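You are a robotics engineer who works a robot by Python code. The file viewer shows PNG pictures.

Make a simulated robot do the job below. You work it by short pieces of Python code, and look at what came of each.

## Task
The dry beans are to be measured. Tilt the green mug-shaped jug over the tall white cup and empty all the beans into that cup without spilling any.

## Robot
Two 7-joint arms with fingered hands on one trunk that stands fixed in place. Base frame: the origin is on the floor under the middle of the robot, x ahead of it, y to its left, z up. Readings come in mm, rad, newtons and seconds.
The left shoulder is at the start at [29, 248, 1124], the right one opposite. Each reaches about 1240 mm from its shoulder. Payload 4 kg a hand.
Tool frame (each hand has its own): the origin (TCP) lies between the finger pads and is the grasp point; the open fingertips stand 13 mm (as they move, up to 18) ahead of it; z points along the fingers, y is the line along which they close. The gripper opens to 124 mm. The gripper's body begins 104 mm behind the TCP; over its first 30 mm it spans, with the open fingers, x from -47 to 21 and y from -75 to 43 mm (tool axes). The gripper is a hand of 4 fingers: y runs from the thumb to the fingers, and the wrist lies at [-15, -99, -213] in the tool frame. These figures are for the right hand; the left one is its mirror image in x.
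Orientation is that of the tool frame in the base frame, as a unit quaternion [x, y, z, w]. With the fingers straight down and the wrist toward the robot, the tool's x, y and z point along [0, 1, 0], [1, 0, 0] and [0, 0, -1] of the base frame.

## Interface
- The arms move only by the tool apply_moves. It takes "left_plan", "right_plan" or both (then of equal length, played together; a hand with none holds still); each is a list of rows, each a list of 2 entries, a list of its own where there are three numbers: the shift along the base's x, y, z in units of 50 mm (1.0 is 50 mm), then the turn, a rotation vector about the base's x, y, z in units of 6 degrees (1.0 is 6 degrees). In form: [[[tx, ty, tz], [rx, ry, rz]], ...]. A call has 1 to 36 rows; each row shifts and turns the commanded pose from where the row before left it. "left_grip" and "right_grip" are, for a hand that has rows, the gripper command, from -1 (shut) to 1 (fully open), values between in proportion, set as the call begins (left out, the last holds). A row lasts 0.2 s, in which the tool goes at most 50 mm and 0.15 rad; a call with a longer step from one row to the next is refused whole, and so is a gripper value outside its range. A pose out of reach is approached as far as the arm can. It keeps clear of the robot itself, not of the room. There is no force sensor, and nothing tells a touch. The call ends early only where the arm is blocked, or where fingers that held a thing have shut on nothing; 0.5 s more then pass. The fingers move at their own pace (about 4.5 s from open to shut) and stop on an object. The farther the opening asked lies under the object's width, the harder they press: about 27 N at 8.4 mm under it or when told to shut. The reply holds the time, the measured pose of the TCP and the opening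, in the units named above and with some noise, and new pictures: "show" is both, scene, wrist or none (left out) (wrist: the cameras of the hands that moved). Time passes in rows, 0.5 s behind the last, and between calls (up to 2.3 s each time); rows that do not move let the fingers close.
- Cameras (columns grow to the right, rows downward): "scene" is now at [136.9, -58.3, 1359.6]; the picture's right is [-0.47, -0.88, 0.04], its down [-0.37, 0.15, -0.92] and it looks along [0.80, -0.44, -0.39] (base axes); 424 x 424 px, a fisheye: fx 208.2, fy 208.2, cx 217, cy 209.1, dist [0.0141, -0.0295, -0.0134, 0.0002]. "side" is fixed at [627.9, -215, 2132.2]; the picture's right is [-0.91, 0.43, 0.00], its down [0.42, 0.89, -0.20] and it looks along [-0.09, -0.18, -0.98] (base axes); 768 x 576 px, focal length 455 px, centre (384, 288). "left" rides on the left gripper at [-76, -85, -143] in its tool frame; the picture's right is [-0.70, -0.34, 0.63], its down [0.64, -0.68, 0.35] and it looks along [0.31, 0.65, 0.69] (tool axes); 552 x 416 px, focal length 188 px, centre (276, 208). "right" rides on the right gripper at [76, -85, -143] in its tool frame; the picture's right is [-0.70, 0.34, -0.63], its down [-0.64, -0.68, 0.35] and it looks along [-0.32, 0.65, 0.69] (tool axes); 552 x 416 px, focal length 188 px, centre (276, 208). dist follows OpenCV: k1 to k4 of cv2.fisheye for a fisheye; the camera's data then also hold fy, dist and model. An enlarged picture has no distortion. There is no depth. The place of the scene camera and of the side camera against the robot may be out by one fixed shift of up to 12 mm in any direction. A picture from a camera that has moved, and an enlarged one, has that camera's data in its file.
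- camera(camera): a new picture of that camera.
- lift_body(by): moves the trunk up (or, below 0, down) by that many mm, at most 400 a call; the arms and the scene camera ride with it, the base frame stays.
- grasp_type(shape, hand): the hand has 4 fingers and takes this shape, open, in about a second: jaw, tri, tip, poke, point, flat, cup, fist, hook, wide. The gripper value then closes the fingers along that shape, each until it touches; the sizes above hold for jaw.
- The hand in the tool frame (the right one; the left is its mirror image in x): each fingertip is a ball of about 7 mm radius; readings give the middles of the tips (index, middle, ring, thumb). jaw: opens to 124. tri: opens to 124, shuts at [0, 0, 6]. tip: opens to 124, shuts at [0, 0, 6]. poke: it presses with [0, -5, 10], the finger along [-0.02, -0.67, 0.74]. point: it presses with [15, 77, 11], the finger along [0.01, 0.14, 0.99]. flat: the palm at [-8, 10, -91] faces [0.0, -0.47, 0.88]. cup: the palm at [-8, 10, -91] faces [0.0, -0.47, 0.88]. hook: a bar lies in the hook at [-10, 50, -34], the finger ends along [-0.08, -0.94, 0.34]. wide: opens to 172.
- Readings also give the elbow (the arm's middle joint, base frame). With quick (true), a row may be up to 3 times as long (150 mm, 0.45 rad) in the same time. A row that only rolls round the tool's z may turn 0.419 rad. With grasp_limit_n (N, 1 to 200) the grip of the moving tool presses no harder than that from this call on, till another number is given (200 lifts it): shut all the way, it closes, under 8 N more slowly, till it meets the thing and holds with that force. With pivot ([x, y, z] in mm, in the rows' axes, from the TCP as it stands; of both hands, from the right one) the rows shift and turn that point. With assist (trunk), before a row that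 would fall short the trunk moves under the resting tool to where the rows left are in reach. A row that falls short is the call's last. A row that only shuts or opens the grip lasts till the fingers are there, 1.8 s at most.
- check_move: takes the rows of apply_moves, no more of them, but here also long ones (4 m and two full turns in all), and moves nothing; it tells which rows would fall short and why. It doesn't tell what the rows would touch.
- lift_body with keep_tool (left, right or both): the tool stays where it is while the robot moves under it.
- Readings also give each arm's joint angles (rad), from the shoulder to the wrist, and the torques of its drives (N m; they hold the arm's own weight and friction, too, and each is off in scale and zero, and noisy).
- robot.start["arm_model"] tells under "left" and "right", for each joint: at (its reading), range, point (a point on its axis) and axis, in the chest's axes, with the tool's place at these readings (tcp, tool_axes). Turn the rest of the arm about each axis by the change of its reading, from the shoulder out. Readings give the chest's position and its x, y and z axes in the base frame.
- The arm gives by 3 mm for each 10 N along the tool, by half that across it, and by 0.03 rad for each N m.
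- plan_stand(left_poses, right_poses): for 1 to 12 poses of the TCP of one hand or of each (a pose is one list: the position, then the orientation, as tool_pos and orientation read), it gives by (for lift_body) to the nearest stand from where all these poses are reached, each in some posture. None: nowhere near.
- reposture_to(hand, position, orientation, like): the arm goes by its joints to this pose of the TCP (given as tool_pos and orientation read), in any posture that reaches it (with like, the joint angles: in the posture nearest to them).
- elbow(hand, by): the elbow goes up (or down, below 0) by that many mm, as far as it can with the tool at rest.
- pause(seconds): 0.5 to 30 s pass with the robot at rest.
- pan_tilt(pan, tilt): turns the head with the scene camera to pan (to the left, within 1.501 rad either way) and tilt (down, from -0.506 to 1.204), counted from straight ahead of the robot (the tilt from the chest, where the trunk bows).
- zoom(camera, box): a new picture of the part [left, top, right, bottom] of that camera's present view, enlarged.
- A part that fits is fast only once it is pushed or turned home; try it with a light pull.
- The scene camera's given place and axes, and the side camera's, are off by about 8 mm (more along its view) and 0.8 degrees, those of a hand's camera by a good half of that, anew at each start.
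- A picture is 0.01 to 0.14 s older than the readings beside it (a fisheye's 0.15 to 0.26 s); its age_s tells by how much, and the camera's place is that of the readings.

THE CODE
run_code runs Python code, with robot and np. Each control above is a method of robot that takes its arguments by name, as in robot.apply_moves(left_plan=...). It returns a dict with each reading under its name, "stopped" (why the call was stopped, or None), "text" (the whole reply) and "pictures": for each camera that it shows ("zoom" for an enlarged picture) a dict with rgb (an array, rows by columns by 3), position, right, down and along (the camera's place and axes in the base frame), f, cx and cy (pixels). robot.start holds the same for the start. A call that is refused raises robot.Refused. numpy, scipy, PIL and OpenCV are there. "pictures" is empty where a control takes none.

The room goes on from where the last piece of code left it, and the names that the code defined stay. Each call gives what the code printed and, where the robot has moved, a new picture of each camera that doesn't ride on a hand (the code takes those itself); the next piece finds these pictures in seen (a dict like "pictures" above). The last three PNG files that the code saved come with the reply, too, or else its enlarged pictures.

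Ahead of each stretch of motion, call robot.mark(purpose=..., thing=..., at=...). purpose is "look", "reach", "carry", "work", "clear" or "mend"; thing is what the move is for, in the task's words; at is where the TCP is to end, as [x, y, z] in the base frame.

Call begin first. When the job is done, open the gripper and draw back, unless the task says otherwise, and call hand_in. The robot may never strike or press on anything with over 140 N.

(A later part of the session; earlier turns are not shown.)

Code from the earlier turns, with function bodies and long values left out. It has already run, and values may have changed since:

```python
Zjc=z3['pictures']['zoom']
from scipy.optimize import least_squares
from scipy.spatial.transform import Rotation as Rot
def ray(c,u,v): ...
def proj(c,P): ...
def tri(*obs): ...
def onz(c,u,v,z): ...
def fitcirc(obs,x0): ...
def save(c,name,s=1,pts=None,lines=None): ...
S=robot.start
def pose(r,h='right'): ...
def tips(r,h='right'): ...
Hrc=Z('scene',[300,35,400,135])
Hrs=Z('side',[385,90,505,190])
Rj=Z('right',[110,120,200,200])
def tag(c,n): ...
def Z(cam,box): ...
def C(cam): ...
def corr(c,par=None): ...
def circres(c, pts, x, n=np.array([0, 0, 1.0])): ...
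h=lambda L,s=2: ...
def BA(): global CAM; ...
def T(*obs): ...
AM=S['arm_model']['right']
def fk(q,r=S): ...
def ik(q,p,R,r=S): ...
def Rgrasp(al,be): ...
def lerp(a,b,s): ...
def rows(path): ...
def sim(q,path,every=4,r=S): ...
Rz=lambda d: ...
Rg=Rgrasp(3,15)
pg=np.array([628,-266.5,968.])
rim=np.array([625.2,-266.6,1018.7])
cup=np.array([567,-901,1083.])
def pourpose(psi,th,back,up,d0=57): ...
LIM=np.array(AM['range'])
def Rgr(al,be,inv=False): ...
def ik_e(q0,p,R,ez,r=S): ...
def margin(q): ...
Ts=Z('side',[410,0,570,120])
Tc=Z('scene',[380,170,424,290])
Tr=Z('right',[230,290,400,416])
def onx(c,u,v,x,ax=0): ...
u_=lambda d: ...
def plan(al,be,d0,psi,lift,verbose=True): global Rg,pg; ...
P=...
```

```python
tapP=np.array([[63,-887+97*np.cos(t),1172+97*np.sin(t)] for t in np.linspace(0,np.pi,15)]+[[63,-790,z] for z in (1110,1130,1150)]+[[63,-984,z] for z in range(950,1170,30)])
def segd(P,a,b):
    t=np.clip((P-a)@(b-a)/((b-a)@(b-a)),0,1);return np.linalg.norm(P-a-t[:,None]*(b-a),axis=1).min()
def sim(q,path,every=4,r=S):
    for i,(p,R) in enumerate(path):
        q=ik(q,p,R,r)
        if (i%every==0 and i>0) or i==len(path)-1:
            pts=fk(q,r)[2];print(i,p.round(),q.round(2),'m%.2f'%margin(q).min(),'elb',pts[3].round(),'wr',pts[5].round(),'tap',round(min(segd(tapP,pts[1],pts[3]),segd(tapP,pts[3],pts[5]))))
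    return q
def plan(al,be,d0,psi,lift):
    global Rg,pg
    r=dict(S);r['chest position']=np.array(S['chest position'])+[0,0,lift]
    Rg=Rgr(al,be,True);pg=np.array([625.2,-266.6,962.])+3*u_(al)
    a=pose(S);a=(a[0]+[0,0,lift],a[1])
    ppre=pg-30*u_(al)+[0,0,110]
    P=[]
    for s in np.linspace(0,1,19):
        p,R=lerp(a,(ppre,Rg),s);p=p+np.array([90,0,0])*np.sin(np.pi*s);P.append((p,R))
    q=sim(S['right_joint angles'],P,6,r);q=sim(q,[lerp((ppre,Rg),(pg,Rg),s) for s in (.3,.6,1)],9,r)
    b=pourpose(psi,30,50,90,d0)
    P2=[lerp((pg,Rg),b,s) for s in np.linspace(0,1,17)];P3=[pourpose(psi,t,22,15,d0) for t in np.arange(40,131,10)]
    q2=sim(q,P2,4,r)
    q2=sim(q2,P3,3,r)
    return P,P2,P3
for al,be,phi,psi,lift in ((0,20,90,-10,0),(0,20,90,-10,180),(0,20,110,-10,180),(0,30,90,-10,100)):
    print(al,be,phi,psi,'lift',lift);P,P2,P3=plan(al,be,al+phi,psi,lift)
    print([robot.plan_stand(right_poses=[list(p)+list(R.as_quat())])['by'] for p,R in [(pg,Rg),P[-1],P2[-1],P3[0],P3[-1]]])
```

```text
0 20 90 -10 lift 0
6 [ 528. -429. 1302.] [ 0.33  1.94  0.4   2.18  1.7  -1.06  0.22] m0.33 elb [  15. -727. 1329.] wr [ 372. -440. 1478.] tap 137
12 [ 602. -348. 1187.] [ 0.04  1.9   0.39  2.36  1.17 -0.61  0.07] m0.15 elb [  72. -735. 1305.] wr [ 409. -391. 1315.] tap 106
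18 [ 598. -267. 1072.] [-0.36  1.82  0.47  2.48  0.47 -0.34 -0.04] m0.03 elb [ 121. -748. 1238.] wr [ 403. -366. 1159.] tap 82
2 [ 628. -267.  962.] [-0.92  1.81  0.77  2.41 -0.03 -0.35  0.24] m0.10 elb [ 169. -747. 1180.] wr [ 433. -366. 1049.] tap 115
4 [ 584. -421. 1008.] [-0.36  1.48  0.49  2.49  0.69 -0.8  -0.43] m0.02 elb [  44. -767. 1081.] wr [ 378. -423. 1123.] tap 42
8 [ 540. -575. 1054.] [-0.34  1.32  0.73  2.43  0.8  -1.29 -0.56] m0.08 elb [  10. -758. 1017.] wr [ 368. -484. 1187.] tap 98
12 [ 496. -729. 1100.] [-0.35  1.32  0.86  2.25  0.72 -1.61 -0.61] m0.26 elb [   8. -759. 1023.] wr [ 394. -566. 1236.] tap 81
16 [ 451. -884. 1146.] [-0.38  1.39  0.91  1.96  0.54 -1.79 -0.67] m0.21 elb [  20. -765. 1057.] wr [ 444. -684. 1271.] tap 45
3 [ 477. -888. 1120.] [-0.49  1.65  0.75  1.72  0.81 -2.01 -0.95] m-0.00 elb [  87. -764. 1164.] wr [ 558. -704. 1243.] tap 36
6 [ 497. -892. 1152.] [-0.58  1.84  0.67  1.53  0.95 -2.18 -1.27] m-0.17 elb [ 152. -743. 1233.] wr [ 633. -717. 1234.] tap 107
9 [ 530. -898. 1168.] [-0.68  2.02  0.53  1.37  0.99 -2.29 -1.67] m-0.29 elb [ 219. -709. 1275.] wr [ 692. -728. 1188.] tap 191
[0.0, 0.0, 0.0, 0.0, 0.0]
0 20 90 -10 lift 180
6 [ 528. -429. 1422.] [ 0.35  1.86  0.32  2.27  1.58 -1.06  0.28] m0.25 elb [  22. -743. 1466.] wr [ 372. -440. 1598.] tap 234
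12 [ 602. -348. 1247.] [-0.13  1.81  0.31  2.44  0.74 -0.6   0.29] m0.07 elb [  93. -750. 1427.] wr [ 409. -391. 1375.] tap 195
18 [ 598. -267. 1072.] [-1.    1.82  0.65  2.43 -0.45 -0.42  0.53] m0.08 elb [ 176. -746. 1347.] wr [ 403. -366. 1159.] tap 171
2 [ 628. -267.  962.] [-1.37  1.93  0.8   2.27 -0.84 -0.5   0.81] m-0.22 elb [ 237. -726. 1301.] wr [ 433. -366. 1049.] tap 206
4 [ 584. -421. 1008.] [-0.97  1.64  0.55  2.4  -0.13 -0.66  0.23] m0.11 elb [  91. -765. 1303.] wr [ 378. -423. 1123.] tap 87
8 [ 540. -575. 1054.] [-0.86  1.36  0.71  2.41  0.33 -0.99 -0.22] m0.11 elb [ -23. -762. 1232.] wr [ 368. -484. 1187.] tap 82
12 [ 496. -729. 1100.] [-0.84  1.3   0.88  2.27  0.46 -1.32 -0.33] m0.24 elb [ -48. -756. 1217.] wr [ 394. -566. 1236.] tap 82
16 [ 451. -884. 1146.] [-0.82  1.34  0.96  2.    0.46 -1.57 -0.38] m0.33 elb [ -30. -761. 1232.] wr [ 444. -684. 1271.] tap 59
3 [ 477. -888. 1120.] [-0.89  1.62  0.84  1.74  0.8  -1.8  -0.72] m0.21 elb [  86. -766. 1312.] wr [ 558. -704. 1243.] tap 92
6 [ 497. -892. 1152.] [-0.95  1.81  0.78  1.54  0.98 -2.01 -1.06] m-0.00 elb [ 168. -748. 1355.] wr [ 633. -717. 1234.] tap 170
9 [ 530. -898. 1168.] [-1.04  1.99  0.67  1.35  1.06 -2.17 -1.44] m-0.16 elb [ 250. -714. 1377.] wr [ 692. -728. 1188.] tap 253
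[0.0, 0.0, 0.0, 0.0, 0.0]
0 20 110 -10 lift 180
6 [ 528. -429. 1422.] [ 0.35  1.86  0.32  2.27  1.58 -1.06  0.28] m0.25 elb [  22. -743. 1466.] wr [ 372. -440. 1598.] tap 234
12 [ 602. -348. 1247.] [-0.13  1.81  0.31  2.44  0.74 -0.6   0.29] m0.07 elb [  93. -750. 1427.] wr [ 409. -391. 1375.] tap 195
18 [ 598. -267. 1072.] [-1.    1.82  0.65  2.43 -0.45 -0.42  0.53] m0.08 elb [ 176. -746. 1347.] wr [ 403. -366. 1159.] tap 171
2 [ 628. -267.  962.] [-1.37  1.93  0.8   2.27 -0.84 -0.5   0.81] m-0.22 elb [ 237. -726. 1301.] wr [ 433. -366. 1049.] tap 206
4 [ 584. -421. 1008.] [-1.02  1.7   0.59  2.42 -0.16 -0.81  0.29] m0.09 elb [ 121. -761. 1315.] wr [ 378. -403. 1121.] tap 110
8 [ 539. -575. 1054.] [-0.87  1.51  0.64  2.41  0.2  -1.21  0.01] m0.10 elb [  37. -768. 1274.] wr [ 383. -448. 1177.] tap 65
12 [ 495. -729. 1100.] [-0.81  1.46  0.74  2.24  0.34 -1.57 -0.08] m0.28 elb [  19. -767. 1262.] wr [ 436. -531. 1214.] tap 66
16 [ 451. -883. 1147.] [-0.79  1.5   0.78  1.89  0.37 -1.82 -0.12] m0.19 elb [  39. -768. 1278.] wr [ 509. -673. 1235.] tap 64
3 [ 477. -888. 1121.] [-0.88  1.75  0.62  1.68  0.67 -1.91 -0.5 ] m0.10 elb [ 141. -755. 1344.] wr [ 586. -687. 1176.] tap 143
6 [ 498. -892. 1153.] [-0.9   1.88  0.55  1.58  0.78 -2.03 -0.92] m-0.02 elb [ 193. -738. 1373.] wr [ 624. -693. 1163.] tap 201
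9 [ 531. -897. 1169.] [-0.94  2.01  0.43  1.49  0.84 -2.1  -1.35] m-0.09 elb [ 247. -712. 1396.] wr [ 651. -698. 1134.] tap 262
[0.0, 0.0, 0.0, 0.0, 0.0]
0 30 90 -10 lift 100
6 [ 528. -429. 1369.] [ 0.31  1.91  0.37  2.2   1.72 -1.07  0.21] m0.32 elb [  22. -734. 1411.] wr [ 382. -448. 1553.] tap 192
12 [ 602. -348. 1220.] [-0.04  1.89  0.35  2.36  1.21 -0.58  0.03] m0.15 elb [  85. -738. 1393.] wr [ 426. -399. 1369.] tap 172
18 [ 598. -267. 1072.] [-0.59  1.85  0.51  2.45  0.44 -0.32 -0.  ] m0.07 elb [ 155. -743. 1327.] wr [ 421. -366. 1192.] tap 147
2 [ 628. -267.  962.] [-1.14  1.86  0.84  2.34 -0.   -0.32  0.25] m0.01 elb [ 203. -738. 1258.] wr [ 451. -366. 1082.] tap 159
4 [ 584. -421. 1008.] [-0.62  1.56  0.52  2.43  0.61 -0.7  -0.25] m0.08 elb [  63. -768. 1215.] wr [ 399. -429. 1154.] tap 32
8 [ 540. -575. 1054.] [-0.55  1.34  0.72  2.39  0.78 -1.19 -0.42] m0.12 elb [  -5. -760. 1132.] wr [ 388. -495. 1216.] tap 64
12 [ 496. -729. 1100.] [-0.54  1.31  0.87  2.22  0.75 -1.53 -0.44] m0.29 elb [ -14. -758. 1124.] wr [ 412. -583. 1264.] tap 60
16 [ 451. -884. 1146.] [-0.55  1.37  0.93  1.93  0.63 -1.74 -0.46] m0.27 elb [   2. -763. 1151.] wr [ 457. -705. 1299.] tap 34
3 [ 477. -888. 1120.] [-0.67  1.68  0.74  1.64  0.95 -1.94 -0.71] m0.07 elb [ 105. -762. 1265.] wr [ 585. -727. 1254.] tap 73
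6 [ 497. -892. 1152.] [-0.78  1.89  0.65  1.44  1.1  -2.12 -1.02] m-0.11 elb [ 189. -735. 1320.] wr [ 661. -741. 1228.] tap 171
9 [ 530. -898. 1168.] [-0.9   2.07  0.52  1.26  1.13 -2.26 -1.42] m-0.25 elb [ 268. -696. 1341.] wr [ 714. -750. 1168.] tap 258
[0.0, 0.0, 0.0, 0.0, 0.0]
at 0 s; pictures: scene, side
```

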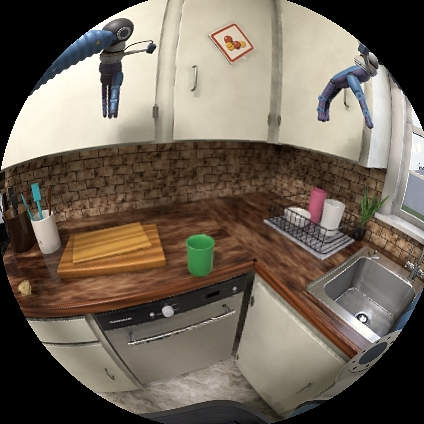

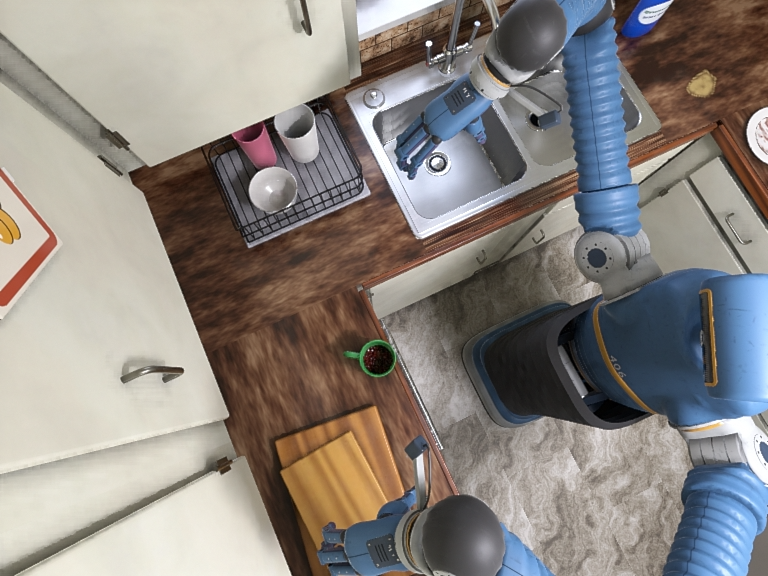

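```python
A=np.array(AM['axis']);A/=np.linalg.norm(A,axis=1)[:,None];PT=np.array(AM['point']);AT=np.array(AM['at'])
def orth(a,b):
    a=a-(a@b)*b;return a/np.linalg.norm(a)
AS=np.array([orth(A[0],A[1]),A[1],orth(A[2],A[1])]);AW=np.array([orth(A[4],A[5]),A[5],orth(A[6],A[5])])
RT0=Rot.from_matrix(np.array(AM['tool_axes']).T);WT=RT0.inv().apply(PT[5]-np.array(AM['tcp']));print(WT,RT0.inv().apply(A[6]))
q4s=np.linspace(0.2,2.9,300);W4=PT[3]+Rot.from_rotvec(np.outer(q4s-AT[3],A[3])).apply(PT[5]-PT[3])-PT[1];D4=np.linalg.norm(W4,axis=1)
def dav(R,ax):
    # R=R(a0,t0)R(a1,t1)R(a2,t2), both branches
    a0,a1,a2=ax;v=R.apply(a2);c=np.clip(v@a0,-1,1)
    off=np.arctan2(np.cross(a0,a2)@a1,a0@a2);out=[]
    for sg in (1,-1):
        t1=sg*np.arccos(c)-off;R1=Rot.from_rotvec(np.outer(t1,a1));w=R1.apply(a2)
        t0=np.arctan2(np.cross(w,v)@a0,(w*v).sum(1)-c*c)
        t2=((Rot.from_rotvec(np.outer(t0,a0))*R1).inv()*R).as_rotvec()@a2
        out.append(np.stack([t0,t1,t2],1))
    return out
wrap=lambda x:(x+np.pi)%(2*np.pi)-np.pi
SW=np.arange(-60,91,5)  # swivel: 0 elbow out level, + up
def ika(p,R,lift=0,sw=SW,r=S):
    Cx=Rot.from_matrix(np.array(r['chest axes']).T);c0=np.array(r['chest position'])+[0,0,lift]
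    sh=c0+Cx.apply(PT[1]);w=p+R.apply(WT);d=np.linalg.norm(w-sh)
    q4=np.interp(-d,-D4,q4s);R4=Rot.from_rotvec(A[3]*(q4-AT[3]))
    w0=PT[3]+R4.apply(PT[5]-PT[3])-PT[1];n0=w0/np.linalg.norm(w0);e0=orth(PT[3]-PT[1],n0);F0=np.stack([n0,e0,np.cross(n0,e0)],1)
    n=(w-sh)/d;up=orth(np.array([0,0,1.]),n);out=np.cross(n,up)
    s=np.radians(sw);e=np.outer(np.cos(s),out)+np.outer(np.sin(s),up)
    F=np.stack([np.tile(n,(len(s),1)),e,np.cross(n,e)],2);Rw=Rot.from_matrix(F@F0.T)
    el=sh+Rw.apply(PT[3]-PT[1])
    qs=[wrap(x+AT[:3]) for x in dav(Cx.inv()*Rw,AS)]
    qw=[wrap(x+AT[4:]) for x in dav(R4.inv()*Rw.inv()*R*RT0.inv(),AW)]
    if qw[0][:,1].mean()>0: qw=qw[::-1]
    if qs[0][:,1].mean()<qs[1][:,1].mean(): qs=qs[::-1]
    return qs,q4,qw,sh,el,w
def boxd(P,lo,hi):
    d=np.maximum(np.array(lo)-P,P-np.array(hi));return np.linalg.norm(np.maximum(d,0),axis=-1)+np.minimum(d.max(-1),0)
def cyld(P,c,rad,top):
    a=np.linalg.norm(P[...,:2]-np.array(c),axis=-1)-rad;b=P[...,2]-top
    return np.hypot(np.maximum(a,0),np.maximum(b,0))+np.minimum(np.maximum(a,b),0)
def env(P,withcup=True):
    D={'cab':boxd(P,[411,-1200,1293],[1300,-785,2300]),'cabh':boxd(P,[465,-800,1400],[515,-745,1600]),'cab2':boxd(P,[885,-1200,1293],[1300,900,2300]),'rack':boxd(P,[450,-1005,0],[820,-705,1038]),
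       'pink':cyld(P,(682,-922),43,1103),'plant':cyld(P,(450,-1090),70,1220),'tap':np.linalg.norm(P[...,None,:]-tapP,axis=-1).min(-1)-13,
       'c1':boxd(P,[568,-1200,0],[1300,900,912]),'c2':boxd(P,[-900,-1200,0],[1300,-460,915]),'wall':P[...,1]+1090}
    if withcup: D['cup']=cyld(P,cup[:2],52,cup[2])
    return D
HS=np.array([[8,50,5,9],[-25,50,0,9],[10,62,-28,10],[-32,62,-28,10],[12,40,-72,13],[-35,40,-72,13],[0,-50,3,9],[0,-52,-30,11],[3,-42,-60,16],[8,-25,-95,18],[5,0,-105,20],[-28,0,-105,20],[-15,-50,-148,38],[-15,-75,-180,42],[-15,-99,-213,55],[-15,-125,-248,45],[76,-85,-143,22],[85,-100,-165,20]],float)
def clear(P,rad,withcup=True):
    D=env(P,withcup);k=min(D,key=lambda k:(D[k]-rad).min());return round(float((D[k]-rad).min())),k
def feas(p,R,lift,br):
    qs,q4,qw,sh,el,w=ika(p,R,lift)
    mg=lambda q,L:np.minimum(q-L[:,0],L[:,1]-q).min(1)
    m=np.minimum(np.minimum(np.maximum(mg(qs[0],LIM[:3]),mg(qs[1],LIM[:3])),mg(qw[br],LIM[4:])),LIM[3,1]-q4+.05)
    t=np.linspace(0,1,12)[None,:,None]
    P=np.concatenate([sh+(el[:,None]-sh)*t,el[:,None]+(w-el[:,None])*t*.9],1)
    c=np.min([v.min(1) for v in env(P).values()],0)-60
    return m,c,el
def show(p,R,lift,br):
    m,c,el=feas(p,R,lift,br)
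    return ''.join('x' if cc<25 else ('.' if mm<0.05 else 'O') for mm,cc in zip(m,c))
qs,q4,qw,sh,el,w=ika(*pose(S));i=np.argmin(np.linalg.norm(el-S['right_elbow'],axis=1));print(SW[i],qs[0][i],q4,qw[0][i],el[i])
print(' '*40,''.join('|' if s%30==0 else ' ' for s in SW))
for lift in (190,):
 for inv in (True,False):
  for be in (0,20):
   Rg=Rgr(0,be,inv);pg=np.array([628,-266.6,962.])
   for phi in (-90,-70,-53,90,110,127):
    d0=phi if inv else -phi
    for psi in (15,0,-15,-45,-70,-90,-110,-130,-150):
     PP=[pourpose(psi,t,22,u,d0) for t,u in ((50,60),(75,20),(100,12),(130,10))]
     hc=min(clear(p+R.apply(HS[:,:3]),HS[:,3],False) for p,R in PP)
     if hc[0]<20: continue
     for br in (0,1):
       L=[show(p,R,lift,br) for p,R in PP]
       s=''.join('x' if 'x' in c else ('.' if '.' in c else 'O') for c in zip(*L))
       if s.count('O')>=6: print('%-40s'%str((lift,inv,be,phi,psi,br)),s,hc)
```

```text
[ -14.996  -99.049 -213.287] [0.    0.602 0.799]
-15 [0.626 2.016 0.327] 1.9337574623110936 [ 2.056 -1.591  0.467] [ -60.692 -711.961 1343.294]
                                         |     |     |     |     |     |
(190, True, 0, -70, -70, 1)              xxxxxxxxxxxxxxxxxxxxxxOOOOOOOOO (37, 'rack')
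(190, True, 0, -70, -90, 1)              xxxxxxxxxxxxxxxxxxxxxOOOOOOOOOO (31, 'rack')
(190, True, 0, -53, -90, 1)              xxxxxxxxxxxxxxxxxxxOOOOOOOOOOOO (42, 'rack')
(190, True, 0, -53, -110, 1)             xxxxxxxxxxxxxxxxxxOOOOOOOOOOxxx (42, 'rack')
(190, True, 0, -53, -150, 0)             xxxxOOxxxxxxxxxOOOOO.....OO.... (42, 'rack')
(190, True, 20, -70, -90, 1)             xxxxxxxxxxxxxxxxxxxxxxOOOOOOOOO (37, 'rack')
(190, True, 20, -70, -110, 1)            xxxxxxxxxxxxxxxxxxxxxOOOOOOOxxx (37, 'rack')
(190, True, 20, -53, -90, 1)             xxxxxxxxxxxxxxxxxxxxxOOOOOOxxxx (34, 'cab')
(190, False, 0, -53, 0, 0)               xxxxxOxxxxxxxxxxOOOO.....O..... (38, 'cab')
(190, False, 0, -53, 0, 1)               xxxxxOxxxxxxxxxx.....OOOOOOO... (38, 'cab')
(190, False, 0, -53, -15, 1)             xxxxxO.xxxxxxxxxxxx...OOOOOO... (38, 'cab')
at 0 s; pictures: none, as the robot has not moved
```

```python
hdr=lambda:print(' '*40,''.join('|' if s%30==0 else ' ' for s in SW))
hdr()
for lift in (0,190):
 for inv in (True,False):
  for be in (0,20):
   for al in (-60,-35,-15,5):
    for br in (0,1):
     Rg=Rgr(al,be,inv)
     L=[show(pg+[0,0,dz],Rg,lift,br) for dz in (0,50)]
     s=''.join('x' if 'x' in c else ('.' if '.' in c else 'O') for c in zip(*L))
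     if 'O' in s:print('%-40s'%str((lift,inv,be,al,br)),s)
hdr()
for lift in (0,190,):
 for inv in (True,False):
  for be in (0,20):
   Rg=Rgr(0,be,inv);pg=np.array([628,-266.6,962. if inv else 970])
   for phi in (-90,-70,-53,-35,70,90,110,127):
    d0=phi if inv else -phi
    for psi in (15,0,-15,-45,-70,-90,-110,-130,-150,-170):
     PP=[pourpose(psi,t,22,u,d0) for t,u in ((50,90),(80,20),(100,12),(130,10))]
     hc=min(clear(p+R.apply(HS[:,:3]),HS[:,3],False) for p,R in PP)
     if hc[0]<12: continue
     for br in (0,1):
       L=[show(p,R,lift,br) for p,R in PP]
       s=''.join('x' if 'x' in c else ('.' if '.' in c else 'O') for c in zip(*L))
       if s.count('O')>=5: print('%-40s'%str((lift,inv,be,phi,psi,br)),s,hc)
```

```text
|     |     |     |     |     |
(0, True, 0, -35, 0)                     xxxxxxxxxxxxOOOOOOOOOO.........
(0, True, 0, -15, 0)                     xxxxxxxxxxxxxOOOOOOOOOOO.......
(0, True, 0, -15, 1)                     xxxxxxxxxxxxx.OOOOOOOOOO.......
(0, True, 0, 5, 0)                       xxxxxxxxxxxxxxxxOOOOOOOOO......
(0, True, 0, 5, 1)                       xxxxxxxxxxxxxxxxOOOOOOOOO......
(0, True, 20, -60, 0)                    xxxxxxxxxxOOOOOOOOOOO..........
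(0, True, 20, -60, 1)                    xxxxxxxxxx.......OOOO..........
(0, True, 20, -35, 0)                    xxxxxxxxxxxOOOOOOOOOOO.........
(0, True, 20, -15, 0)                    xxxxxxxxxxxOOOOOOOOOOOOO.......
(0, True, 20, -15, 1)                    xxxxxxxxxxx...........OO.......
(0, True, 20, 5, 0)                      xxxxxxxxxxOxxxxOOOOOOOOO.......
(0, True, 20, 5, 1)                      xxxxxxxxxxOxxxx..OOOOOOO.......
(0, False, 20, -15, 0)                   xxxxxxxxxxx..........O.........
(0, False, 20, -15, 1)                   xxxxxxxxxxx..........O.........
(0, False, 20, 5, 0)                     xxxxxxxxxxx......OOOO..........
(0, False, 20, 5, 1)                     xxxxxxxxxxx......OOOO..........
(190, True, 0, -60, 0)                   xxxxxxxxOOOOOO.................
(190, True, 0, -60, 1)                   xxxxxxxx....OO.................
(190, True, 0, -35, 0)                   xxxxxxxxxOOOOOOOOOO............
(190, True, 0, -35, 1)                   xxxxxxxxx...OOOOOOO............
(190, True, 0, -15, 0)                   xxxxxxxxxOOOOOOOOOO............
(190, True, 0, -15, 1)                   xxxxxxxxx..OOOOOOOO............
(190, True, 0, 5, 0)                     xxxxxxxxxxxxxxOOOO.............
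(190, True, 0, 5, 1)                     xxxxxxxxxxxxxxOOOO.............
(190, True, 20, -60, 0)                  xxxxxxxOOOOOOOOOOOOO...........
(190, True, 20, -35, 0)                  xxxxxxxOOOOOOOOOOOO............
(190, True, 20, -15, 0)                  xxxxxxxOOOOOOOOOOO...OOO.......
(190, True, 20, -15, 1)                  xxxxxxx.......OOOO...OOO.......
(190, True, 20, 5, 0)                    xxxxxxxOOxxxxOOOOO..OOOOOO.....
(190, True, 20, 5, 1)                    xxxxxxxOOxxxx.OOOO..OOOOOO.....
(190, False, 0, 5, 1)                    xxxxxxxxxxOO...................
(190, False, 20, 5, 0)                   xxxxxxxx..........OO...........
(190, False, 20, 5, 1)                   xxxxxxxxO......................
                                         |     |     |     |     |     |
(0, True, 0, -70, -70, 1)                xxxxxxxxxxxxxxxxxxxxxxxxOOOOOOO (40, 'cab')
(0, True, 0, -70, -90, 1)                xxxxxxxxxxxxxxxxxxxxxxOOOOOOO.O (40, 'cab')
(0, True, 0, -70, -110, 1)               xxxxxxxxxxxxxxxxxxxxOOOOOOO...O (30, 'rack')
(0, True, 0, -53, -70, 1)                xxxxxxxxxxxxxxxxxxxxxxOOOOOO... (18, 'plant')
(0, True, 0, -53, -90, 0)                xxxxxxxxxxxxxxxxxxxxxOOOOO..... (31, 'cab')
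(0, True, 0, -53, -90, 1)                xxxxxxxxxxxxxxxxxxxxxOOOOO..... (31, 'cab')
(0, True, 0, -53, -110, 1)               xxxxxxxxxxxxxxxxxxxOOOOOO...... (31, 'cab')
(0, True, 0, -53, -150, 0)               xxxxxxxxxxxxxxxxxOOOOO......... (31, 'cab')
(0, True, 0, -53, -170, 0)               xxxxxxxxxxxxxxxxxOOOOOOO....... (21, 'pink')
(0, True, 0, -53, -170, 1)               xxxxxxxxxxxxxxxxxOOOOOOOOO..... (21, 'pink')
(0, True, 0, -35, -170, 0)               xxxxxxOxxxxxxxxxxxxxxOOOO...... (15, 'cab')
(0, True, 0, 90, -15, 0)                 xxxxxx.xxxxxxxxxxxx.OOOOO...... (12, 'cab')
(0, True, 0, 90, -15, 1)                 xxxxxx.xxxxxxxxxxxx.OOOOO...... (12, 'cab')
(0, True, 0, 110, 15, 0)                 xxxxxxxxxxxxxxxxxOOOOOOOOO....O (21, 'rack')
(0, True, 0, 110, 15, 1)                 xxxxxxxxxxxxxxxxxOOOOOO........ (21, 'rack')
(0, True, 0, 110, 0, 0)                  xxxxxxxxxxxxxxxxxOOOOOOOOO..... (21, 'rack')
(0, True, 0, 110, 0, 1)                  xxxxxxxxxxxxxxxxxOOOOOO........ (21, 'rack')
(0, True, 0, 110, -15, 0)                xxxxxxxxxxxxxxxxx...OOOOOO..... (21, 'rack')
(0, True, 20, -70, -90, 0)               xxxxxxxxxxxxxxxxxxxxxxxOOOOOO.O (30, 'cab')
(0, True, 20, -70, -90, 1)               xxxxxxxxxxxxxxxxxxxxxxxOOOOOO.O (30, 'cab')
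(0, True, 20, -70, -110, 1)              xxxxxxxxxxxxxxxxxxxxxxOOOOO..xx (30, 'cab')
(0, True, 20, 110, 15, 0)                xxxxxxxxxxxxxxxxxxOOOOOOO...... (22, 'rack')
(0, True, 20, 110, 15, 1)                xxxxxxxxxxxxxxxxxxOOOOOO....... (22, 'rack')
(0, False, 0, -70, 0, 1)                 xxxxxxxxxxxxxxxxxx....OOOOO.... (16, 'rack')
(0, False, 0, -53, 15, 0)                xxxxxxxxxxxxxxxxxOOOOO......... (40, 'cab')
(0, False, 0, -53, 15, 1)                xxxxxxxxxxxxxxxxx...OOOOO...... (40, 'cab')
(0, False, 0, -53, 0, 0)                 xxxxxxxxxxxxxxxxxOOOOOO........ (40, 'cab')
(0, False, 0, -53, 0, 1)                 xxxxxxxxxxxxxxxxxOOOOOOOO...... (40, 'cab')
(0, False, 0, -53, -15, 1)               xxxxxxxxxxxxxxxxx...OOOOO...... (40, 'cab')
(0, False, 0, -35, 0, 0)                 xxxxxxxxxxxxxxxxxxOOOOOO....... (16, 'cab')
(0, False, 0, -35, 0, 1)                 xxxxxxxxxxxxxxxxxxOOOOOO....... (16, 'cab')
(0, False, 0, 110, -90, 0)               xxxxxxxxxxxxxxxxxxxxxOOOOOO.... (19, 'rack')
(0, False, 0, 110, -90, 1)               xxxxxxxxxxxxxxxxxxxxxOOOOOO.... (19, 'rack')
(0, False, 0, 110, -110, 0)              xxxxxxxxxxxxxxxxxxxOOOOOOO....O (13, 'cab')
(0, False, 0, 110, -130, 0)              xxxxxxxxxxxxxxxxxOOOOOOOOO....O (19, 'rack')
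(190, True, 0, -70, -70, 1)              xxxxxxxxxxxxxxxxxxxxxxOOOOOOOOO (40, 'cab')
(190, True, 0, -70, -90, 1)              xxxxxxxxxxxxxxxxxxxxxOOOOOOOOOO (40, 'cab')
(190, True, 0, -70, -110, 1)             xxxxxxxxxxxxxxxxxxxOOOOOOOOOOOO (30, 'rack')
(190, True, 0, -70, -130, 1)             xxxxxxOxxxxxxxxxxOOOOO......... (28, 'rack')
(190, True, 0, -70, -150, 0)             xxxxxxxxxxxxxxxxOOOO.....OO.... (34, 'rack')
(190, True, 0, -53, -70, 1)              xxxxxxxxxxxxxxxxxxxxOOOOOOOOOOO (18, 'plant')
(190, True, 0, -53, -90, 1)              xxxxxxxxxxxxxxxxxxxOOOOOOOOOOOO (31, 'cab')
(190, True, 0, -53, -110, 1)             xxxxxxxxxxxxxxxxxxOOOOOOOOOOxxx (31, 'cab')
(190, True, 0, -53, -150, 0)             xxxxOOxxxxxxxxxOOOOO.....OO.... (31, 'cab')
(190, True, 0, -53, -170, 0)             xxxxOOOxxxxxxxxxOOOOO.....OO... (21, 'pink')
(190, True, 0, -53, -170, 1)             xxxxOOOxxxxxxxxx.....OOOOOOO... (21, 'pink')
(190, True, 0, 110, 15, 0)               xxxxxOxxxxxxxxxxOOOOOOOOOOOOO.. (21, 'rack')
(190, True, 0, 110, 0, 0)                xxxxxOOxxxxxxxxxOOOOOOOOOOOOO.. (21, 'rack')
(190, True, 0, 110, 0, 1)                xxxxx..xxxxxxxxx..OO......OOO.. (21, 'rack')
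(190, True, 0, 110, -15, 0)              xxxxx..xxxxxxxx.xxxOOOOOOOOO... (21, 'rack')
(190, True, 20, -70, -90, 1)             xxxxxxxxxxxxxxxxxxxxxxOOOOOOOOx (30, 'cab')
(190, True, 20, 110, 15, 0)              xxxxxxxxxxxxxxxxxxxxxxxxOOOOO.. (22, 'rack')
(190, True, 20, 110, 0, 0)               xxxxxxxxxxxxxxxxxxxxxOOOOOOO... (22, 'rack')
(190, False, 0, -70, 15, 0)              xxxxxxOxxxxxxxxxxOOO.....OO.... (16, 'rack')
(190, False, 0, -53, 15, 0)              xxxxxOxxxxxxxxxxOOOO.....OO.... (40, 'cab')
(190, False, 0, -53, 0, 0)               xxxxxOxxxxxxxxxOOOOO......OO... (40, 'cab')
(190, False, 0, -53, 0, 1)               xxxxxOxxxxxxxxx.....OOOOOOOOO.. (40, 'cab')
(190, False, 0, -53, -15, 1)             xxxxOO.xxxxxxxxxxxx..OOOOOOO... (40, 'cab')
(190, False, 0, 110, -90, 0)             xxxxxxxxxxxxxxxxxxxOOOOOOOOOOOO (19, 'rack')
(190, False, 0, 110, -110, 0)            xxxxxxxxxxxxxxxxxxOOOOOOOOOOOOx (13, 'cab')
(190, False, 0, 110, -130, 0)            xxxxxOxxxxxxxxxxOOOOOOOOOOOOO.. (19, 'rack')
at 0 s; pictures: none, as the robot has not moved
```

```python
a=pose(S);w0=a[0]+a[1].apply(WT)
def probe(dw,rv,n=30):
    path=[]
    for s in np.linspace(0,1,n+1):
        R=Rot.from_rotvec(np.array(rv)*s)*a[1];path.append((w0+np.array(dw)*s-R.apply(WT),R))
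    q=np.array(S['right_joint angles']);msg='sim ok'
    for i,(p,R) in enumerate(path):
        q=ik(q,p,R)
        if margin(q).min()<0: msg='sim row %d joint %d'%(i,margin(q).argmin()+1);break
    print(dw,rv,msg,q.round(2),fk(q)[2][3].round());t=robot.check_move(right_plan=rows(path))['text'].split('\n')[0];print('    ',t[:45],'...',t[t.find('('):][:110])
probe([0,0,0],[2.7,0,-3.6],36)
probe([0,0,0],[0,0,3.5])
probe([0,0,0],[0,0,-3.5])
probe([0,0,0],[0,3.0,0])
probe([0,0,0],[0,-3.5,0])
probe([0,0,0],[3.5,0,0])
probe([0,0,0],[-3.5,0,0])
probe([250,0,-1000],[0,0,0])
probe([250,150,-700],[0,-1.5,0])
probe([200,-100,-450],[2,0,-2.6])
```

```text
[0, 0, 0] [2.7, 0, -3.6] sim row 23 joint 7 [ 0.71  2.47 -0.1   1.93  2.42 -1.2   3.04] [-175. -574. 1475.]
     right hand would fall short: row 24, 25, 26,  ... (row 24: joint 2, 7 at its end (1 is at the shoulder); short by 2.0 mm and 0.07 rad; another posture of the ar
[0, 0, 0] [0, 0, 3.5] sim row 14 joint 5 [ 0.37  1.86  0.71  1.93  2.87 -1.82 -0.64] [   9. -740. 1294.]
     right hand would fall short: row 16, 17, 18,  ... (row 16: joint 1, 3, 5, 6 at its end (1 is at the shoulder); short by 4.0 mm and 0.035 rad; another posture of
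[0, 0, 0] [0, 0, -3.5] sim row 15 joint 6 [ 0.71  2.45 -0.08  1.93  1.84 -2.01  1.68] [-172. -584. 1468.]
     right hand would fall short: row 17, 18, 19,  ... (row 17: joint 2, 6 at its end (1 is at the shoulder); short by 4.0 mm and 0.035 rad; another posture of the a
[0, 0, 0] [0, 3.0, 0] sim row 6 joint 6 [ 0.67  2.08  0.24  1.93  2.37 -2.07  0.49] [ -84. -697. 1363.]
     right hand would fall short: row 9, 10, 11, 1 ... (row 9: joint 2, 6 at its end (1 is at the shoulder); short by 8.0 mm and 0.035 rad; another posture of the ar
[0, 0, 0] [0, -3.5, 0] sim ok [-0.07  1.78  1.24  1.93 -1.47 -1.54  2.58] [  64. -749. 1262.]
     every row is in reach ... h
[0, 0, 0] [3.5, 0, 0] sim row 17 joint 5 [ 0.48  1.9   0.56  1.93  2.87 -0.39  1.43] [ -14. -733. 1309.]
     right hand would fall short: row 30 (row 30:  ... (row 30: joint 2, 5, 7 at its end (1 is at the shoulder); short by 22.0 mm and 0.14 rad; another posture of th
[0, 0, 0] [-3.5, 0, 0] sim ok [ 0.65  2.05  0.28  1.93 -0.52 -0.3  -0.85] [ -73. -704. 1353.]
     every row is in reach ... h
[250, 0, -1000] [0, 0, 0] sim ok [ 0.62  1.11 -1.22  1.59  0.42 -0.52  1.04] [ 172. -699.  905.]
     every row is in reach ... h
[250, 150, -700] [0, -1.5, 0] sim ok [-1.02  2.11  0.56  2.13 -0.9  -1.55  2.39] [ 299. -683. 1222.]
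     every row is in reach ... h
[200, -100, -450] [2, 0, -2.6] sim row 24 joint 7 [ 0.77  1.83 -0.51  2.1   1.56 -1.02  3.09] [ -19. -755. 1234.]
     every row is in reach ... h
at 0 s; pictures: scene, side
```

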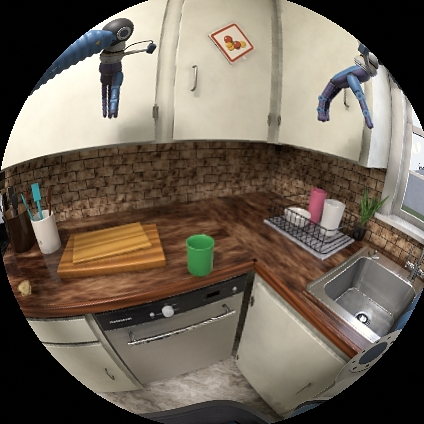

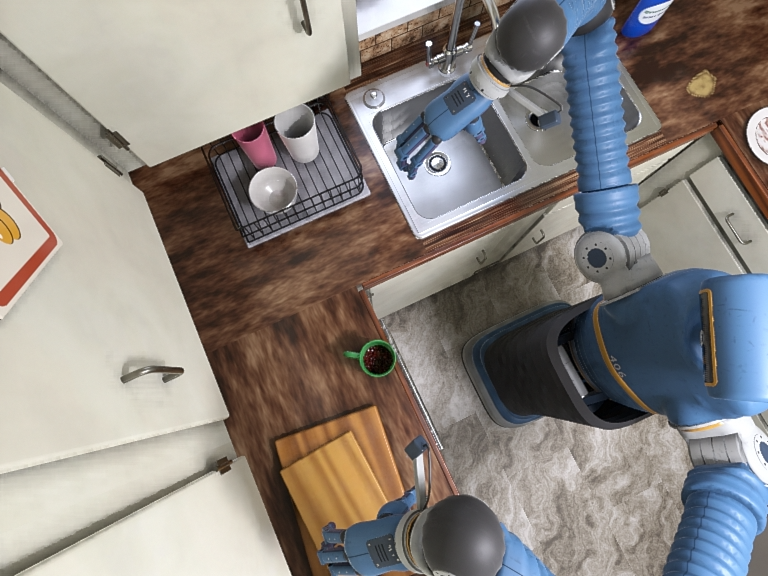

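```python
def armclear(q,r=S):
    pts=fk(q,r)[2];t=np.linspace(0,1,14)[:,None]
    return clear(np.concatenate([pts[1]+(pts[3]-pts[1])*t,pts[3]+(pts[5]-pts[3])*t*.9]),60)
def jugpts():
    t=np.arange(0,360,15);P=[rim+rr*u_(a)-[0,0,dz] for a in t for rr,dz in ((44.4,0),(42,15),(42,35),(42,60),(42,95),(36,107))]
    P+=[rim+rr*u_(-33)+s*u_(57)-[0,0,dz] for rr,dz in ((60,15),(80,18),(87,35),(75,70),(55,85)) for s in (-9,9)]
    return Rg.inv().apply(np.array(P)-pg)
def sim(q,path,every=4,r=S,jug=False):
    J=jugpts()
    for i,(p,R) in enumerate(path):
        q=ik(q,p,R,r)
        if (i%every==0 and i>0) or i==len(path)-1:
            pts=fk(q,r)[2];print(i,p.round(),q.round(2),'m%.2f'%margin(q).min(),'elb',pts[3].round(),'wr',pts[5].round(),armclear(q,r),clear(p+R.apply(HS[:,:3]),HS[:,3]),clear(p+R.apply(J),0) if jug else '')
    return q
al,be=-8,6
Rg=Rgr(al,be,True);pg=np.array([625.2,-266.6,951.])+3*u_(al);ppre=pg-15*u_(al)+[0,0,120]
a=pose(S);P1=[]
for s in np.linspace(0,1,19):
    p,R=lerp(a,(ppre,Rg),s);p=p+np.array([70,0,20])*np.sin(np.pi*s);P1.append((p,R))
q1=sim(S['right_joint angles'],P1,3)
def bez(c,s):
    c=np.array(c,float)
    while len(c)>1:c=c[:-1]*(1-s)+c[1:]*s
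    return c[0]
ss=lambda s:np.clip(s,0,1)**2*(3-2*np.clip(s,0,1))
def carry(psi,phi,thend=35,n=24):
    d0=al+phi;e=pourpose(psi,thend,35,95,d0)[0];P=[]
    for s in np.linspace(0,1,n+1):
        yaw=(psi-d0)*ss((s-.1)/.9);th=thend*ss((s-.55)/.45)
        R=Rot.from_rotvec(u_(d0+yaw+90)*np.radians(th))*Rz(yaw)*Rg
        P.append((bez([pg,pg+[0,0,200],[640,-550,1200],e+[30,130,10],e],s),R))
    return P
for sw in (None,35,50):
    if sw is None:q=q1
    else:
        qs,q4,qw,*_=ika(ppre,Rg,0,np.array([sw]));q=np.concatenate([qs[0][0],[q4],qw[0][0]])
    print('sw',sw,q)
    q=sim(q,[lerp((ppre,Rg),(pg,Rg),s) for s in (.3,.6,1)],9)
    q=sim(q,carry(3,110),3,jug=True)
    q=sim(q,[pourpose(3,t,22,np.interp(t,[35,80,100,130],[95,22,15,10]),al+110) for t in np.arange(40,131,10)],2,jug=True)
```

```text
3 [ 450. -469. 1370.] [ 0.5   1.99  0.39  2.08  1.86 -1.35  0.37] m0.43 elb [ -28. -718. 1342.] wr [ 317. -466. 1564.] (97, 'tap') (249, 'cabh') 
6 [ 516. -428. 1319.] [ 0.37  1.98  0.4   2.22  1.62 -1.09  0.31] m0.30 elb [   1. -718. 1346.] wr [ 350. -418. 1486.] (86, 'tap') (292, 'cabh') 
9 [ 565. -387. 1264.] [ 0.23  1.98  0.38  2.34  1.27 -0.87  0.32] m0.17 elb [  32. -719. 1346.] wr [ 371. -382. 1398.] (75, 'tap') (267, 'cab2') 
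12 [ 595. -347. 1204.] [ 0.04  1.95  0.4   2.45  0.8  -0.75  0.39] m0.06 elb [  73. -726. 1326.] wr [ 381. -357. 1303.] (54, 'tap') (252, 'cab2') 
15 [ 609. -306. 1139.] [-0.24  1.9   0.45  2.52  0.28 -0.69  0.43] m-0.01 elb [ 120. -735. 1287.] wr [ 385. -342. 1204.] (36, 'tap') (201, 'c2') 
18 [ 613. -265. 1071.] [-0.57  1.89  0.52  2.53 -0.24 -0.65  0.45] m-0.02 elb [ 166. -735. 1249.] wr [ 391. -334. 1108.] (53, 'tap') (129, 'c2') 
sw None [-0.566  1.893  0.524  2.531 -0.242 -0.652  0.448]
2 [ 628. -267.  951.] [-0.95  1.94  0.59  2.45 -0.63 -0.76  0.63] m0.06 elb [ 222. -726. 1202.] wr [ 406. -336.  988.] (64, 'c2') (22, 'c1') 
3 [ 628. -291. 1037.] [-0.65  1.83  0.53  2.48 -0.35 -0.6   0.47] m0.03 elb [ 155. -745. 1215.] wr [ 405. -359. 1075.] (33, 'tap') (90, 'c2') (86, 'c1')
6 [ 623. -353. 1098.] [-0.26  1.7   0.33  2.49  0.04 -0.57  0.14] m0.03 elb [  89. -762. 1187.] wr [ 394. -393. 1136.] (-32, 'tap') (109, 'c2') (147, 'c1')
9 [ 610. -441. 1138.] [ 0.02  1.44  0.28  2.49  0.41 -0.83 -0.32] m0.03 elb [  60. -765. 1065.] wr [ 378. -421. 1175.] (-21, 'tap') (137, 'c2') (183, 'c2')
12 [ 586. -541. 1159.] [-0.02  1.35  0.42  2.46  0.38 -1.13 -0.39] m0.05 elb [  52. -758. 1021.] wr [ 374. -447. 1196.] (21, 'tap') (156, 'c2') (149, 'rack')
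15 [ 554. -646. 1166.] [-0.05  1.32  0.49  2.39  0.27 -1.39 -0.42] m0.12 elb [  45. -756. 1008.] wr [ 389. -482. 1204.] (30, 'tap') (126, 'rack') (93, 'rack')
18 [ 516. -746. 1163.] [-0.12  1.33  0.55  2.26  0.19 -1.6  -0.59] m0.25 elb [  38. -758. 1016.] wr [ 421. -535. 1204.] (21, 'tap') (91, 'rack') (57, 'cab')
21 [ 481. -836. 1156.] [-0.19  1.33  0.62  2.12  0.14 -1.71 -0.8 ] m0.30 elb [  28. -758. 1015.] wr [ 447. -607. 1198.] (18, 'tap') (37, 'cup') (43, 'cup')
24 [ 456. -910. 1149.] [-0.24  1.28  0.7   2.    0.1  -1.67 -0.96] m0.34 elb [  15. -753.  995.] wr [ 448. -678. 1191.] (20, 'c2') (12, 'cup') (44, 'cup')
2 [ 464. -909. 1143.] [-0.32  1.37  0.68  1.96  0.17 -1.78 -1.25] m0.22 elb [  22. -762. 1036.] wr [ 473. -677. 1180.] (-3, 'tap') (10, 'cup') (35, 'cup')
4 [ 471. -909. 1138.] [-0.39  1.42  0.67  1.93  0.2  -1.87 -1.49] m0.14 elb [  30. -766. 1063.] wr [ 491. -676. 1165.] (-23, 'tap') (-11, 'cup') (19, 'cup')
6 [ 486. -908. 1154.] [-0.44  1.5   0.67  1.88  0.23 -1.96 -1.76] m0.05 elb [  48. -768. 1099.] wr [ 515. -675. 1169.] (-44, 'tap') (-4, 'cup') (15, 'cup')
8 [ 509. -907. 1168.] [-0.48  1.58  0.65  1.84  0.23 -2.02 -2.04] m-0.02 elb [  69. -767. 1132.] wr [ 540. -673. 1168.] (-49, 'tap') (3, 'cup') (12, 'cup')
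9 [ 523. -906. 1171.] [-0.49  1.62  0.63  1.81  0.23 -2.05 -2.18] m-0.04 elb [  80. -766. 1148.] wr [ 552. -673. 1164.] (-43, 'tap') (7, 'cup') (10, 'cup')
sw 35 [-0.338  2.166  0.191  2.531 -0.516 -0.769  0.89 ]
2 [ 628. -267.  951.] [-0.73  2.16  0.28  2.45 -0.74 -0.93  0.89] m0.06 elb [ 269. -675. 1301.] wr [ 406. -336.  988.] (78, 'c2') (22, 'c1') 
3 [ 628. -291. 1037.] [-0.4   2.1   0.17  2.48 -0.62 -0.74  0.89] m0.03 elb [ 187. -695. 1341.] wr [ 405. -359. 1075.] (129, 'tap') (90, 'c2') (86, 'c1')
6 [ 623. -353. 1098.] [-0.08  2.1  -0.03  2.49 -0.46 -0.67  0.87] m0.03 elb [ 108. -697. 1375.] wr [ 394. -393. 1136.] (114, 'tap') (109, 'c2') (147, 'c1')
9 [ 610. -441. 1138.] [ 0.12  2.22 -0.2   2.49 -0.27 -0.76  0.87] m0.03 elb [  55. -667. 1432.] wr [ 378. -421. 1175.] (170, 'tap') (137, 'c2') (183, 'c2')
12 [ 586. -541. 1159.] [ 0.18  2.35 -0.31  2.46 -0.04 -0.92  0.87] m0.05 elb [  32. -625. 1483.] wr [ 374. -446. 1196.] (223, 'tap') (156, 'c2') (149, 'rack')
15 [ 554. -646. 1166.] [ 0.14  2.46 -0.38  2.39  0.19 -1.06  0.85] m0.10 elb [  42. -585. 1521.] wr [ 389. -482. 1204.] (238, 'c2') (126, 'rack') (93, 'rack')
18 [ 516. -746. 1163.] [ 0.02  2.59 -0.46  2.26  0.46 -1.09  0.73] m-0.02 elb [  91. -534. 1555.] wr [ 421. -535. 1204.] (196, 'cab') (91, 'rack') (57, 'cab')
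21 [ 481. -836. 1156.] [-0.11  2.66 -0.56  2.12  0.68 -1.02  0.55] m-0.10 elb [ 148. -504. 1562.] wr [ 447. -606. 1198.] (138, 'cab') (37, 'cup') (43, 'cup')
24 [ 456. -910. 1149.] [-0.16  2.64 -0.65  2.    0.74 -0.94  0.44] m-0.08 elb [ 169. -516. 1548.] wr [ 448. -678. 1191.] (80, 'cab') (12, 'cup') (44, 'cup')
2 [ 464. -909. 1143.] [-0.34  2.77 -0.69  1.96  0.95 -0.82  0.07] m-0.21 elb [ 252. -457. 1546.] wr [ 473. -677. 1180.] (91, 'cab') (10, 'cup') (35, 'cup')
4 [ 471. -909. 1138.] [-0.47  2.87 -0.74  1.93  1.12 -0.74 -0.25] m-0.30 elb [ 315. -413. 1527.] wr [ 492. -676. 1165.] (104, 'cab') (-11, 'cup') (19, 'cup')
6 [ 486. -908. 1154.] [-0.57  2.96 -0.79  1.88  1.33 -0.7  -0.66] m-0.39 elb [ 361. -369. 1507.] wr [ 515. -675. 1169.] (107, 'cab') (-4, 'cup') (15, 'cup')
8 [ 509. -907. 1168.] [-0.64  3.01 -0.82  1.84  1.48 -0.73 -1.07] m-0.44 elb [ 391. -345. 1486.] wr [ 540. -673. 1168.] (112, 'cab') (3, 'cup') (12, 'cup')
9 [ 523. -906. 1171.] [-0.68  3.02 -0.82  1.81  1.53 -0.77 -1.26] m-0.45 elb [ 403. -338. 1476.] wr [ 552. -673. 1164.] (110, 'rack') (7, 'cup') (10, 'cup')
sw 50 [-0.294  2.404  0.053  2.531 -0.656 -0.912  1.177]
2 [ 628. -267.  951.] [-0.66  2.38  0.12  2.45 -0.79 -1.1   1.1 ] m0.06 elb [ 314. -603. 1378.] wr [ 406. -336.  988.] (89, 'c2') (22, 'c1') 
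3 [ 628. -291. 1037.] [-0.36  2.35  0.02  2.48 -0.75 -0.92  1.18] m0.03 elb [ 223. -616. 1438.] wr [ 405. -359. 1075.] (150, 'c2') (90, 'c2') (86, 'c1')
6 [ 623. -353. 1098.] [-0.11  2.37 -0.12  2.49 -0.66 -0.82  1.23] m0.03 elb [ 138. -615. 1477.] wr [ 394. -393. 1136.] (199, 'c2') (109, 'c2') (147, 'c1')
9 [ 610. -441. 1138.] [ 0.04  2.47 -0.26  2.49 -0.45 -0.86  1.22] m0.03 elb [  85. -581. 1521.] wr [ 378. -421. 1175.] (235, 'c2') (137, 'c2') (183, 'c2')
12 [ 586. -541. 1159.] [ 0.08  2.59 -0.36  2.46 -0.17 -0.95  1.21] m-0.02 elb [  70. -531. 1559.] wr [ 374. -446. 1196.] (238, 'c2') (156, 'c2') (149, 'rack')
15 [ 554. -646. 1166.] [ 0.02  2.71 -0.44  2.39  0.11 -1.02  1.18] m-0.14 elb [  95. -482. 1585.] wr [ 389. -482. 1204.] (238, 'c2') (126, 'rack') (93, 'rack')
18 [ 516. -746. 1163.] [-0.13  2.84 -0.55  2.26  0.4  -0.96  1.06] m-0.27 elb [ 165. -422. 1596.] wr [ 421. -535. 1204.] (206, 'cab') (91, 'rack') (57, 'cab')
21 [ 481. -836. 1156.] [-0.29  2.91 -0.69  2.12  0.64 -0.82  0.87] m-0.34 elb [ 243. -391. 1577.] wr [ 447. -606. 1198.] (148, 'cab') (37, 'cup') (43, 'cup')
24 [ 456. -910. 1149.] [-0.38  2.87 -0.79  2.    0.7  -0.73  0.76] m-0.30 elb [ 274. -413. 1553.] wr [ 448. -678. 1191.] (89, 'cab') (12, 'cup') (44, 'cup')
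2 [ 464. -909. 1143.] [-0.59  3.02 -0.89  1.96  0.88 -0.52  0.44] m-0.45 elb [ 369. -340. 1508.] wr [ 473. -677. 1180.] (103, 'cab') (10, 'cup') (35, 'cup')
4 [ 471. -909. 1138.] [-0.8   3.14 -1.03  1.93  1.04 -0.33  0.17] m-0.57 elb [ 446. -280. 1435.] wr [ 492. -676. 1165.] (109, 'rack') (-11, 'cup') (19, 'cup')
6 [ 486. -908. 1154.] [-1.13  3.28 -1.32  1.88  1.26 -0.01 -0.12] m-0.72 elb [ 520. -210. 1295.] wr [ 515. -675. 1169.] (103, 'rack') (-4, 'cup') (15, 'cup')
8 [ 509. -907. 1168.] [-1.43  3.32 -1.6   1.84  1.18  0.25 -0.16] m-0.75 elb [ 547. -192. 1153.] wr [ 540. -673. 1168.] (91, 'rack') (3, 'cup') (12, 'cup')
9 [ 523. -906. 1171.] [-1.5   3.32 -1.67  1.81  1.08  0.3  -0.18] m-0.75 elb [ 548. -193. 1118.] wr [ 552. -673. 1164.] (85, 'rack') (7, 'cup') (10, 'cup')
at 0 s; pictures: none, as the robot has not moved
```

```python
p0,R0_=pose(S)
tf=lambda P:R0_.inv().apply(P-p0)
for n,a_,b_ in (('iMCP',(163,643),(335,287)),('iPIP',(107,721),(233,436)),('iDIP',(94,762),(204,489)),('tMCP',(272,672),(584,246)),('tIP',(283,735),(597,285)),('cam',(445,345),None)):
    if b_: 
        p,e=T((Hrc,a_[0]/2,a_[1]/2),(Hrs,*b_));print(n,tf(p),e)
    if n=='iMCP': zM=p[2]
    if n=='iPIP': zP=p[2]
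print('mMCP',tf(onz(corr(Hrs),282,224,zM)),'rMCP',tf(onz(corr(Hrs),268,147,zM+3)),'mPIP',tf(onz(corr(Hrs),142,365,zP)),'rPIP',tf(onz(corr(Hrs),132,288,zP+3)))
Fs=Z('side',[295,490,425,576]);save(Fs,'a.png',1)
def circ(c,r,n=np.array([0,0,1.])):
    e=np.cross(n,[0.3,1,0.1]);e/=np.linalg.norm(e);f=np.cross(n,e);t=np.linspace(0,2*np.pi,60)[:,None]
    return np.array(c)+r*(np.cos(t)*e+np.sin(t)*f)
L=[circ(rim,44.4),circ([rim[0],rim[1],925],42),circ([rim[0],rim[1],911],36)]
save(corr(Zjc),'b.png',2,lines=L);save(corr(Rj),'c.png',2,lines=L)
```

```text
iMCP [ 10.417  36.808 -96.109] [1.6, 1.6]
iPIP [ 16.112  64.709 -47.055] [0.9, 0.9]
iDIP [ 14.049  70.061 -16.427] [0.0, 0.0]
tMCP [ 11.645 -43.844 -60.808] [1.1, 1.1]
tIP [  7.111 -60.069 -22.367] [0.1, 0.1]
mMCP [-12.591  39.897 -96.146] rMCP [-32.648  34.532 -99.167] mPIP [-14.534  77.643 -47.117] rPIP [-35.503  70.942 -50.137]
at 0 s; pictures: a.png, b.png, c.png
```

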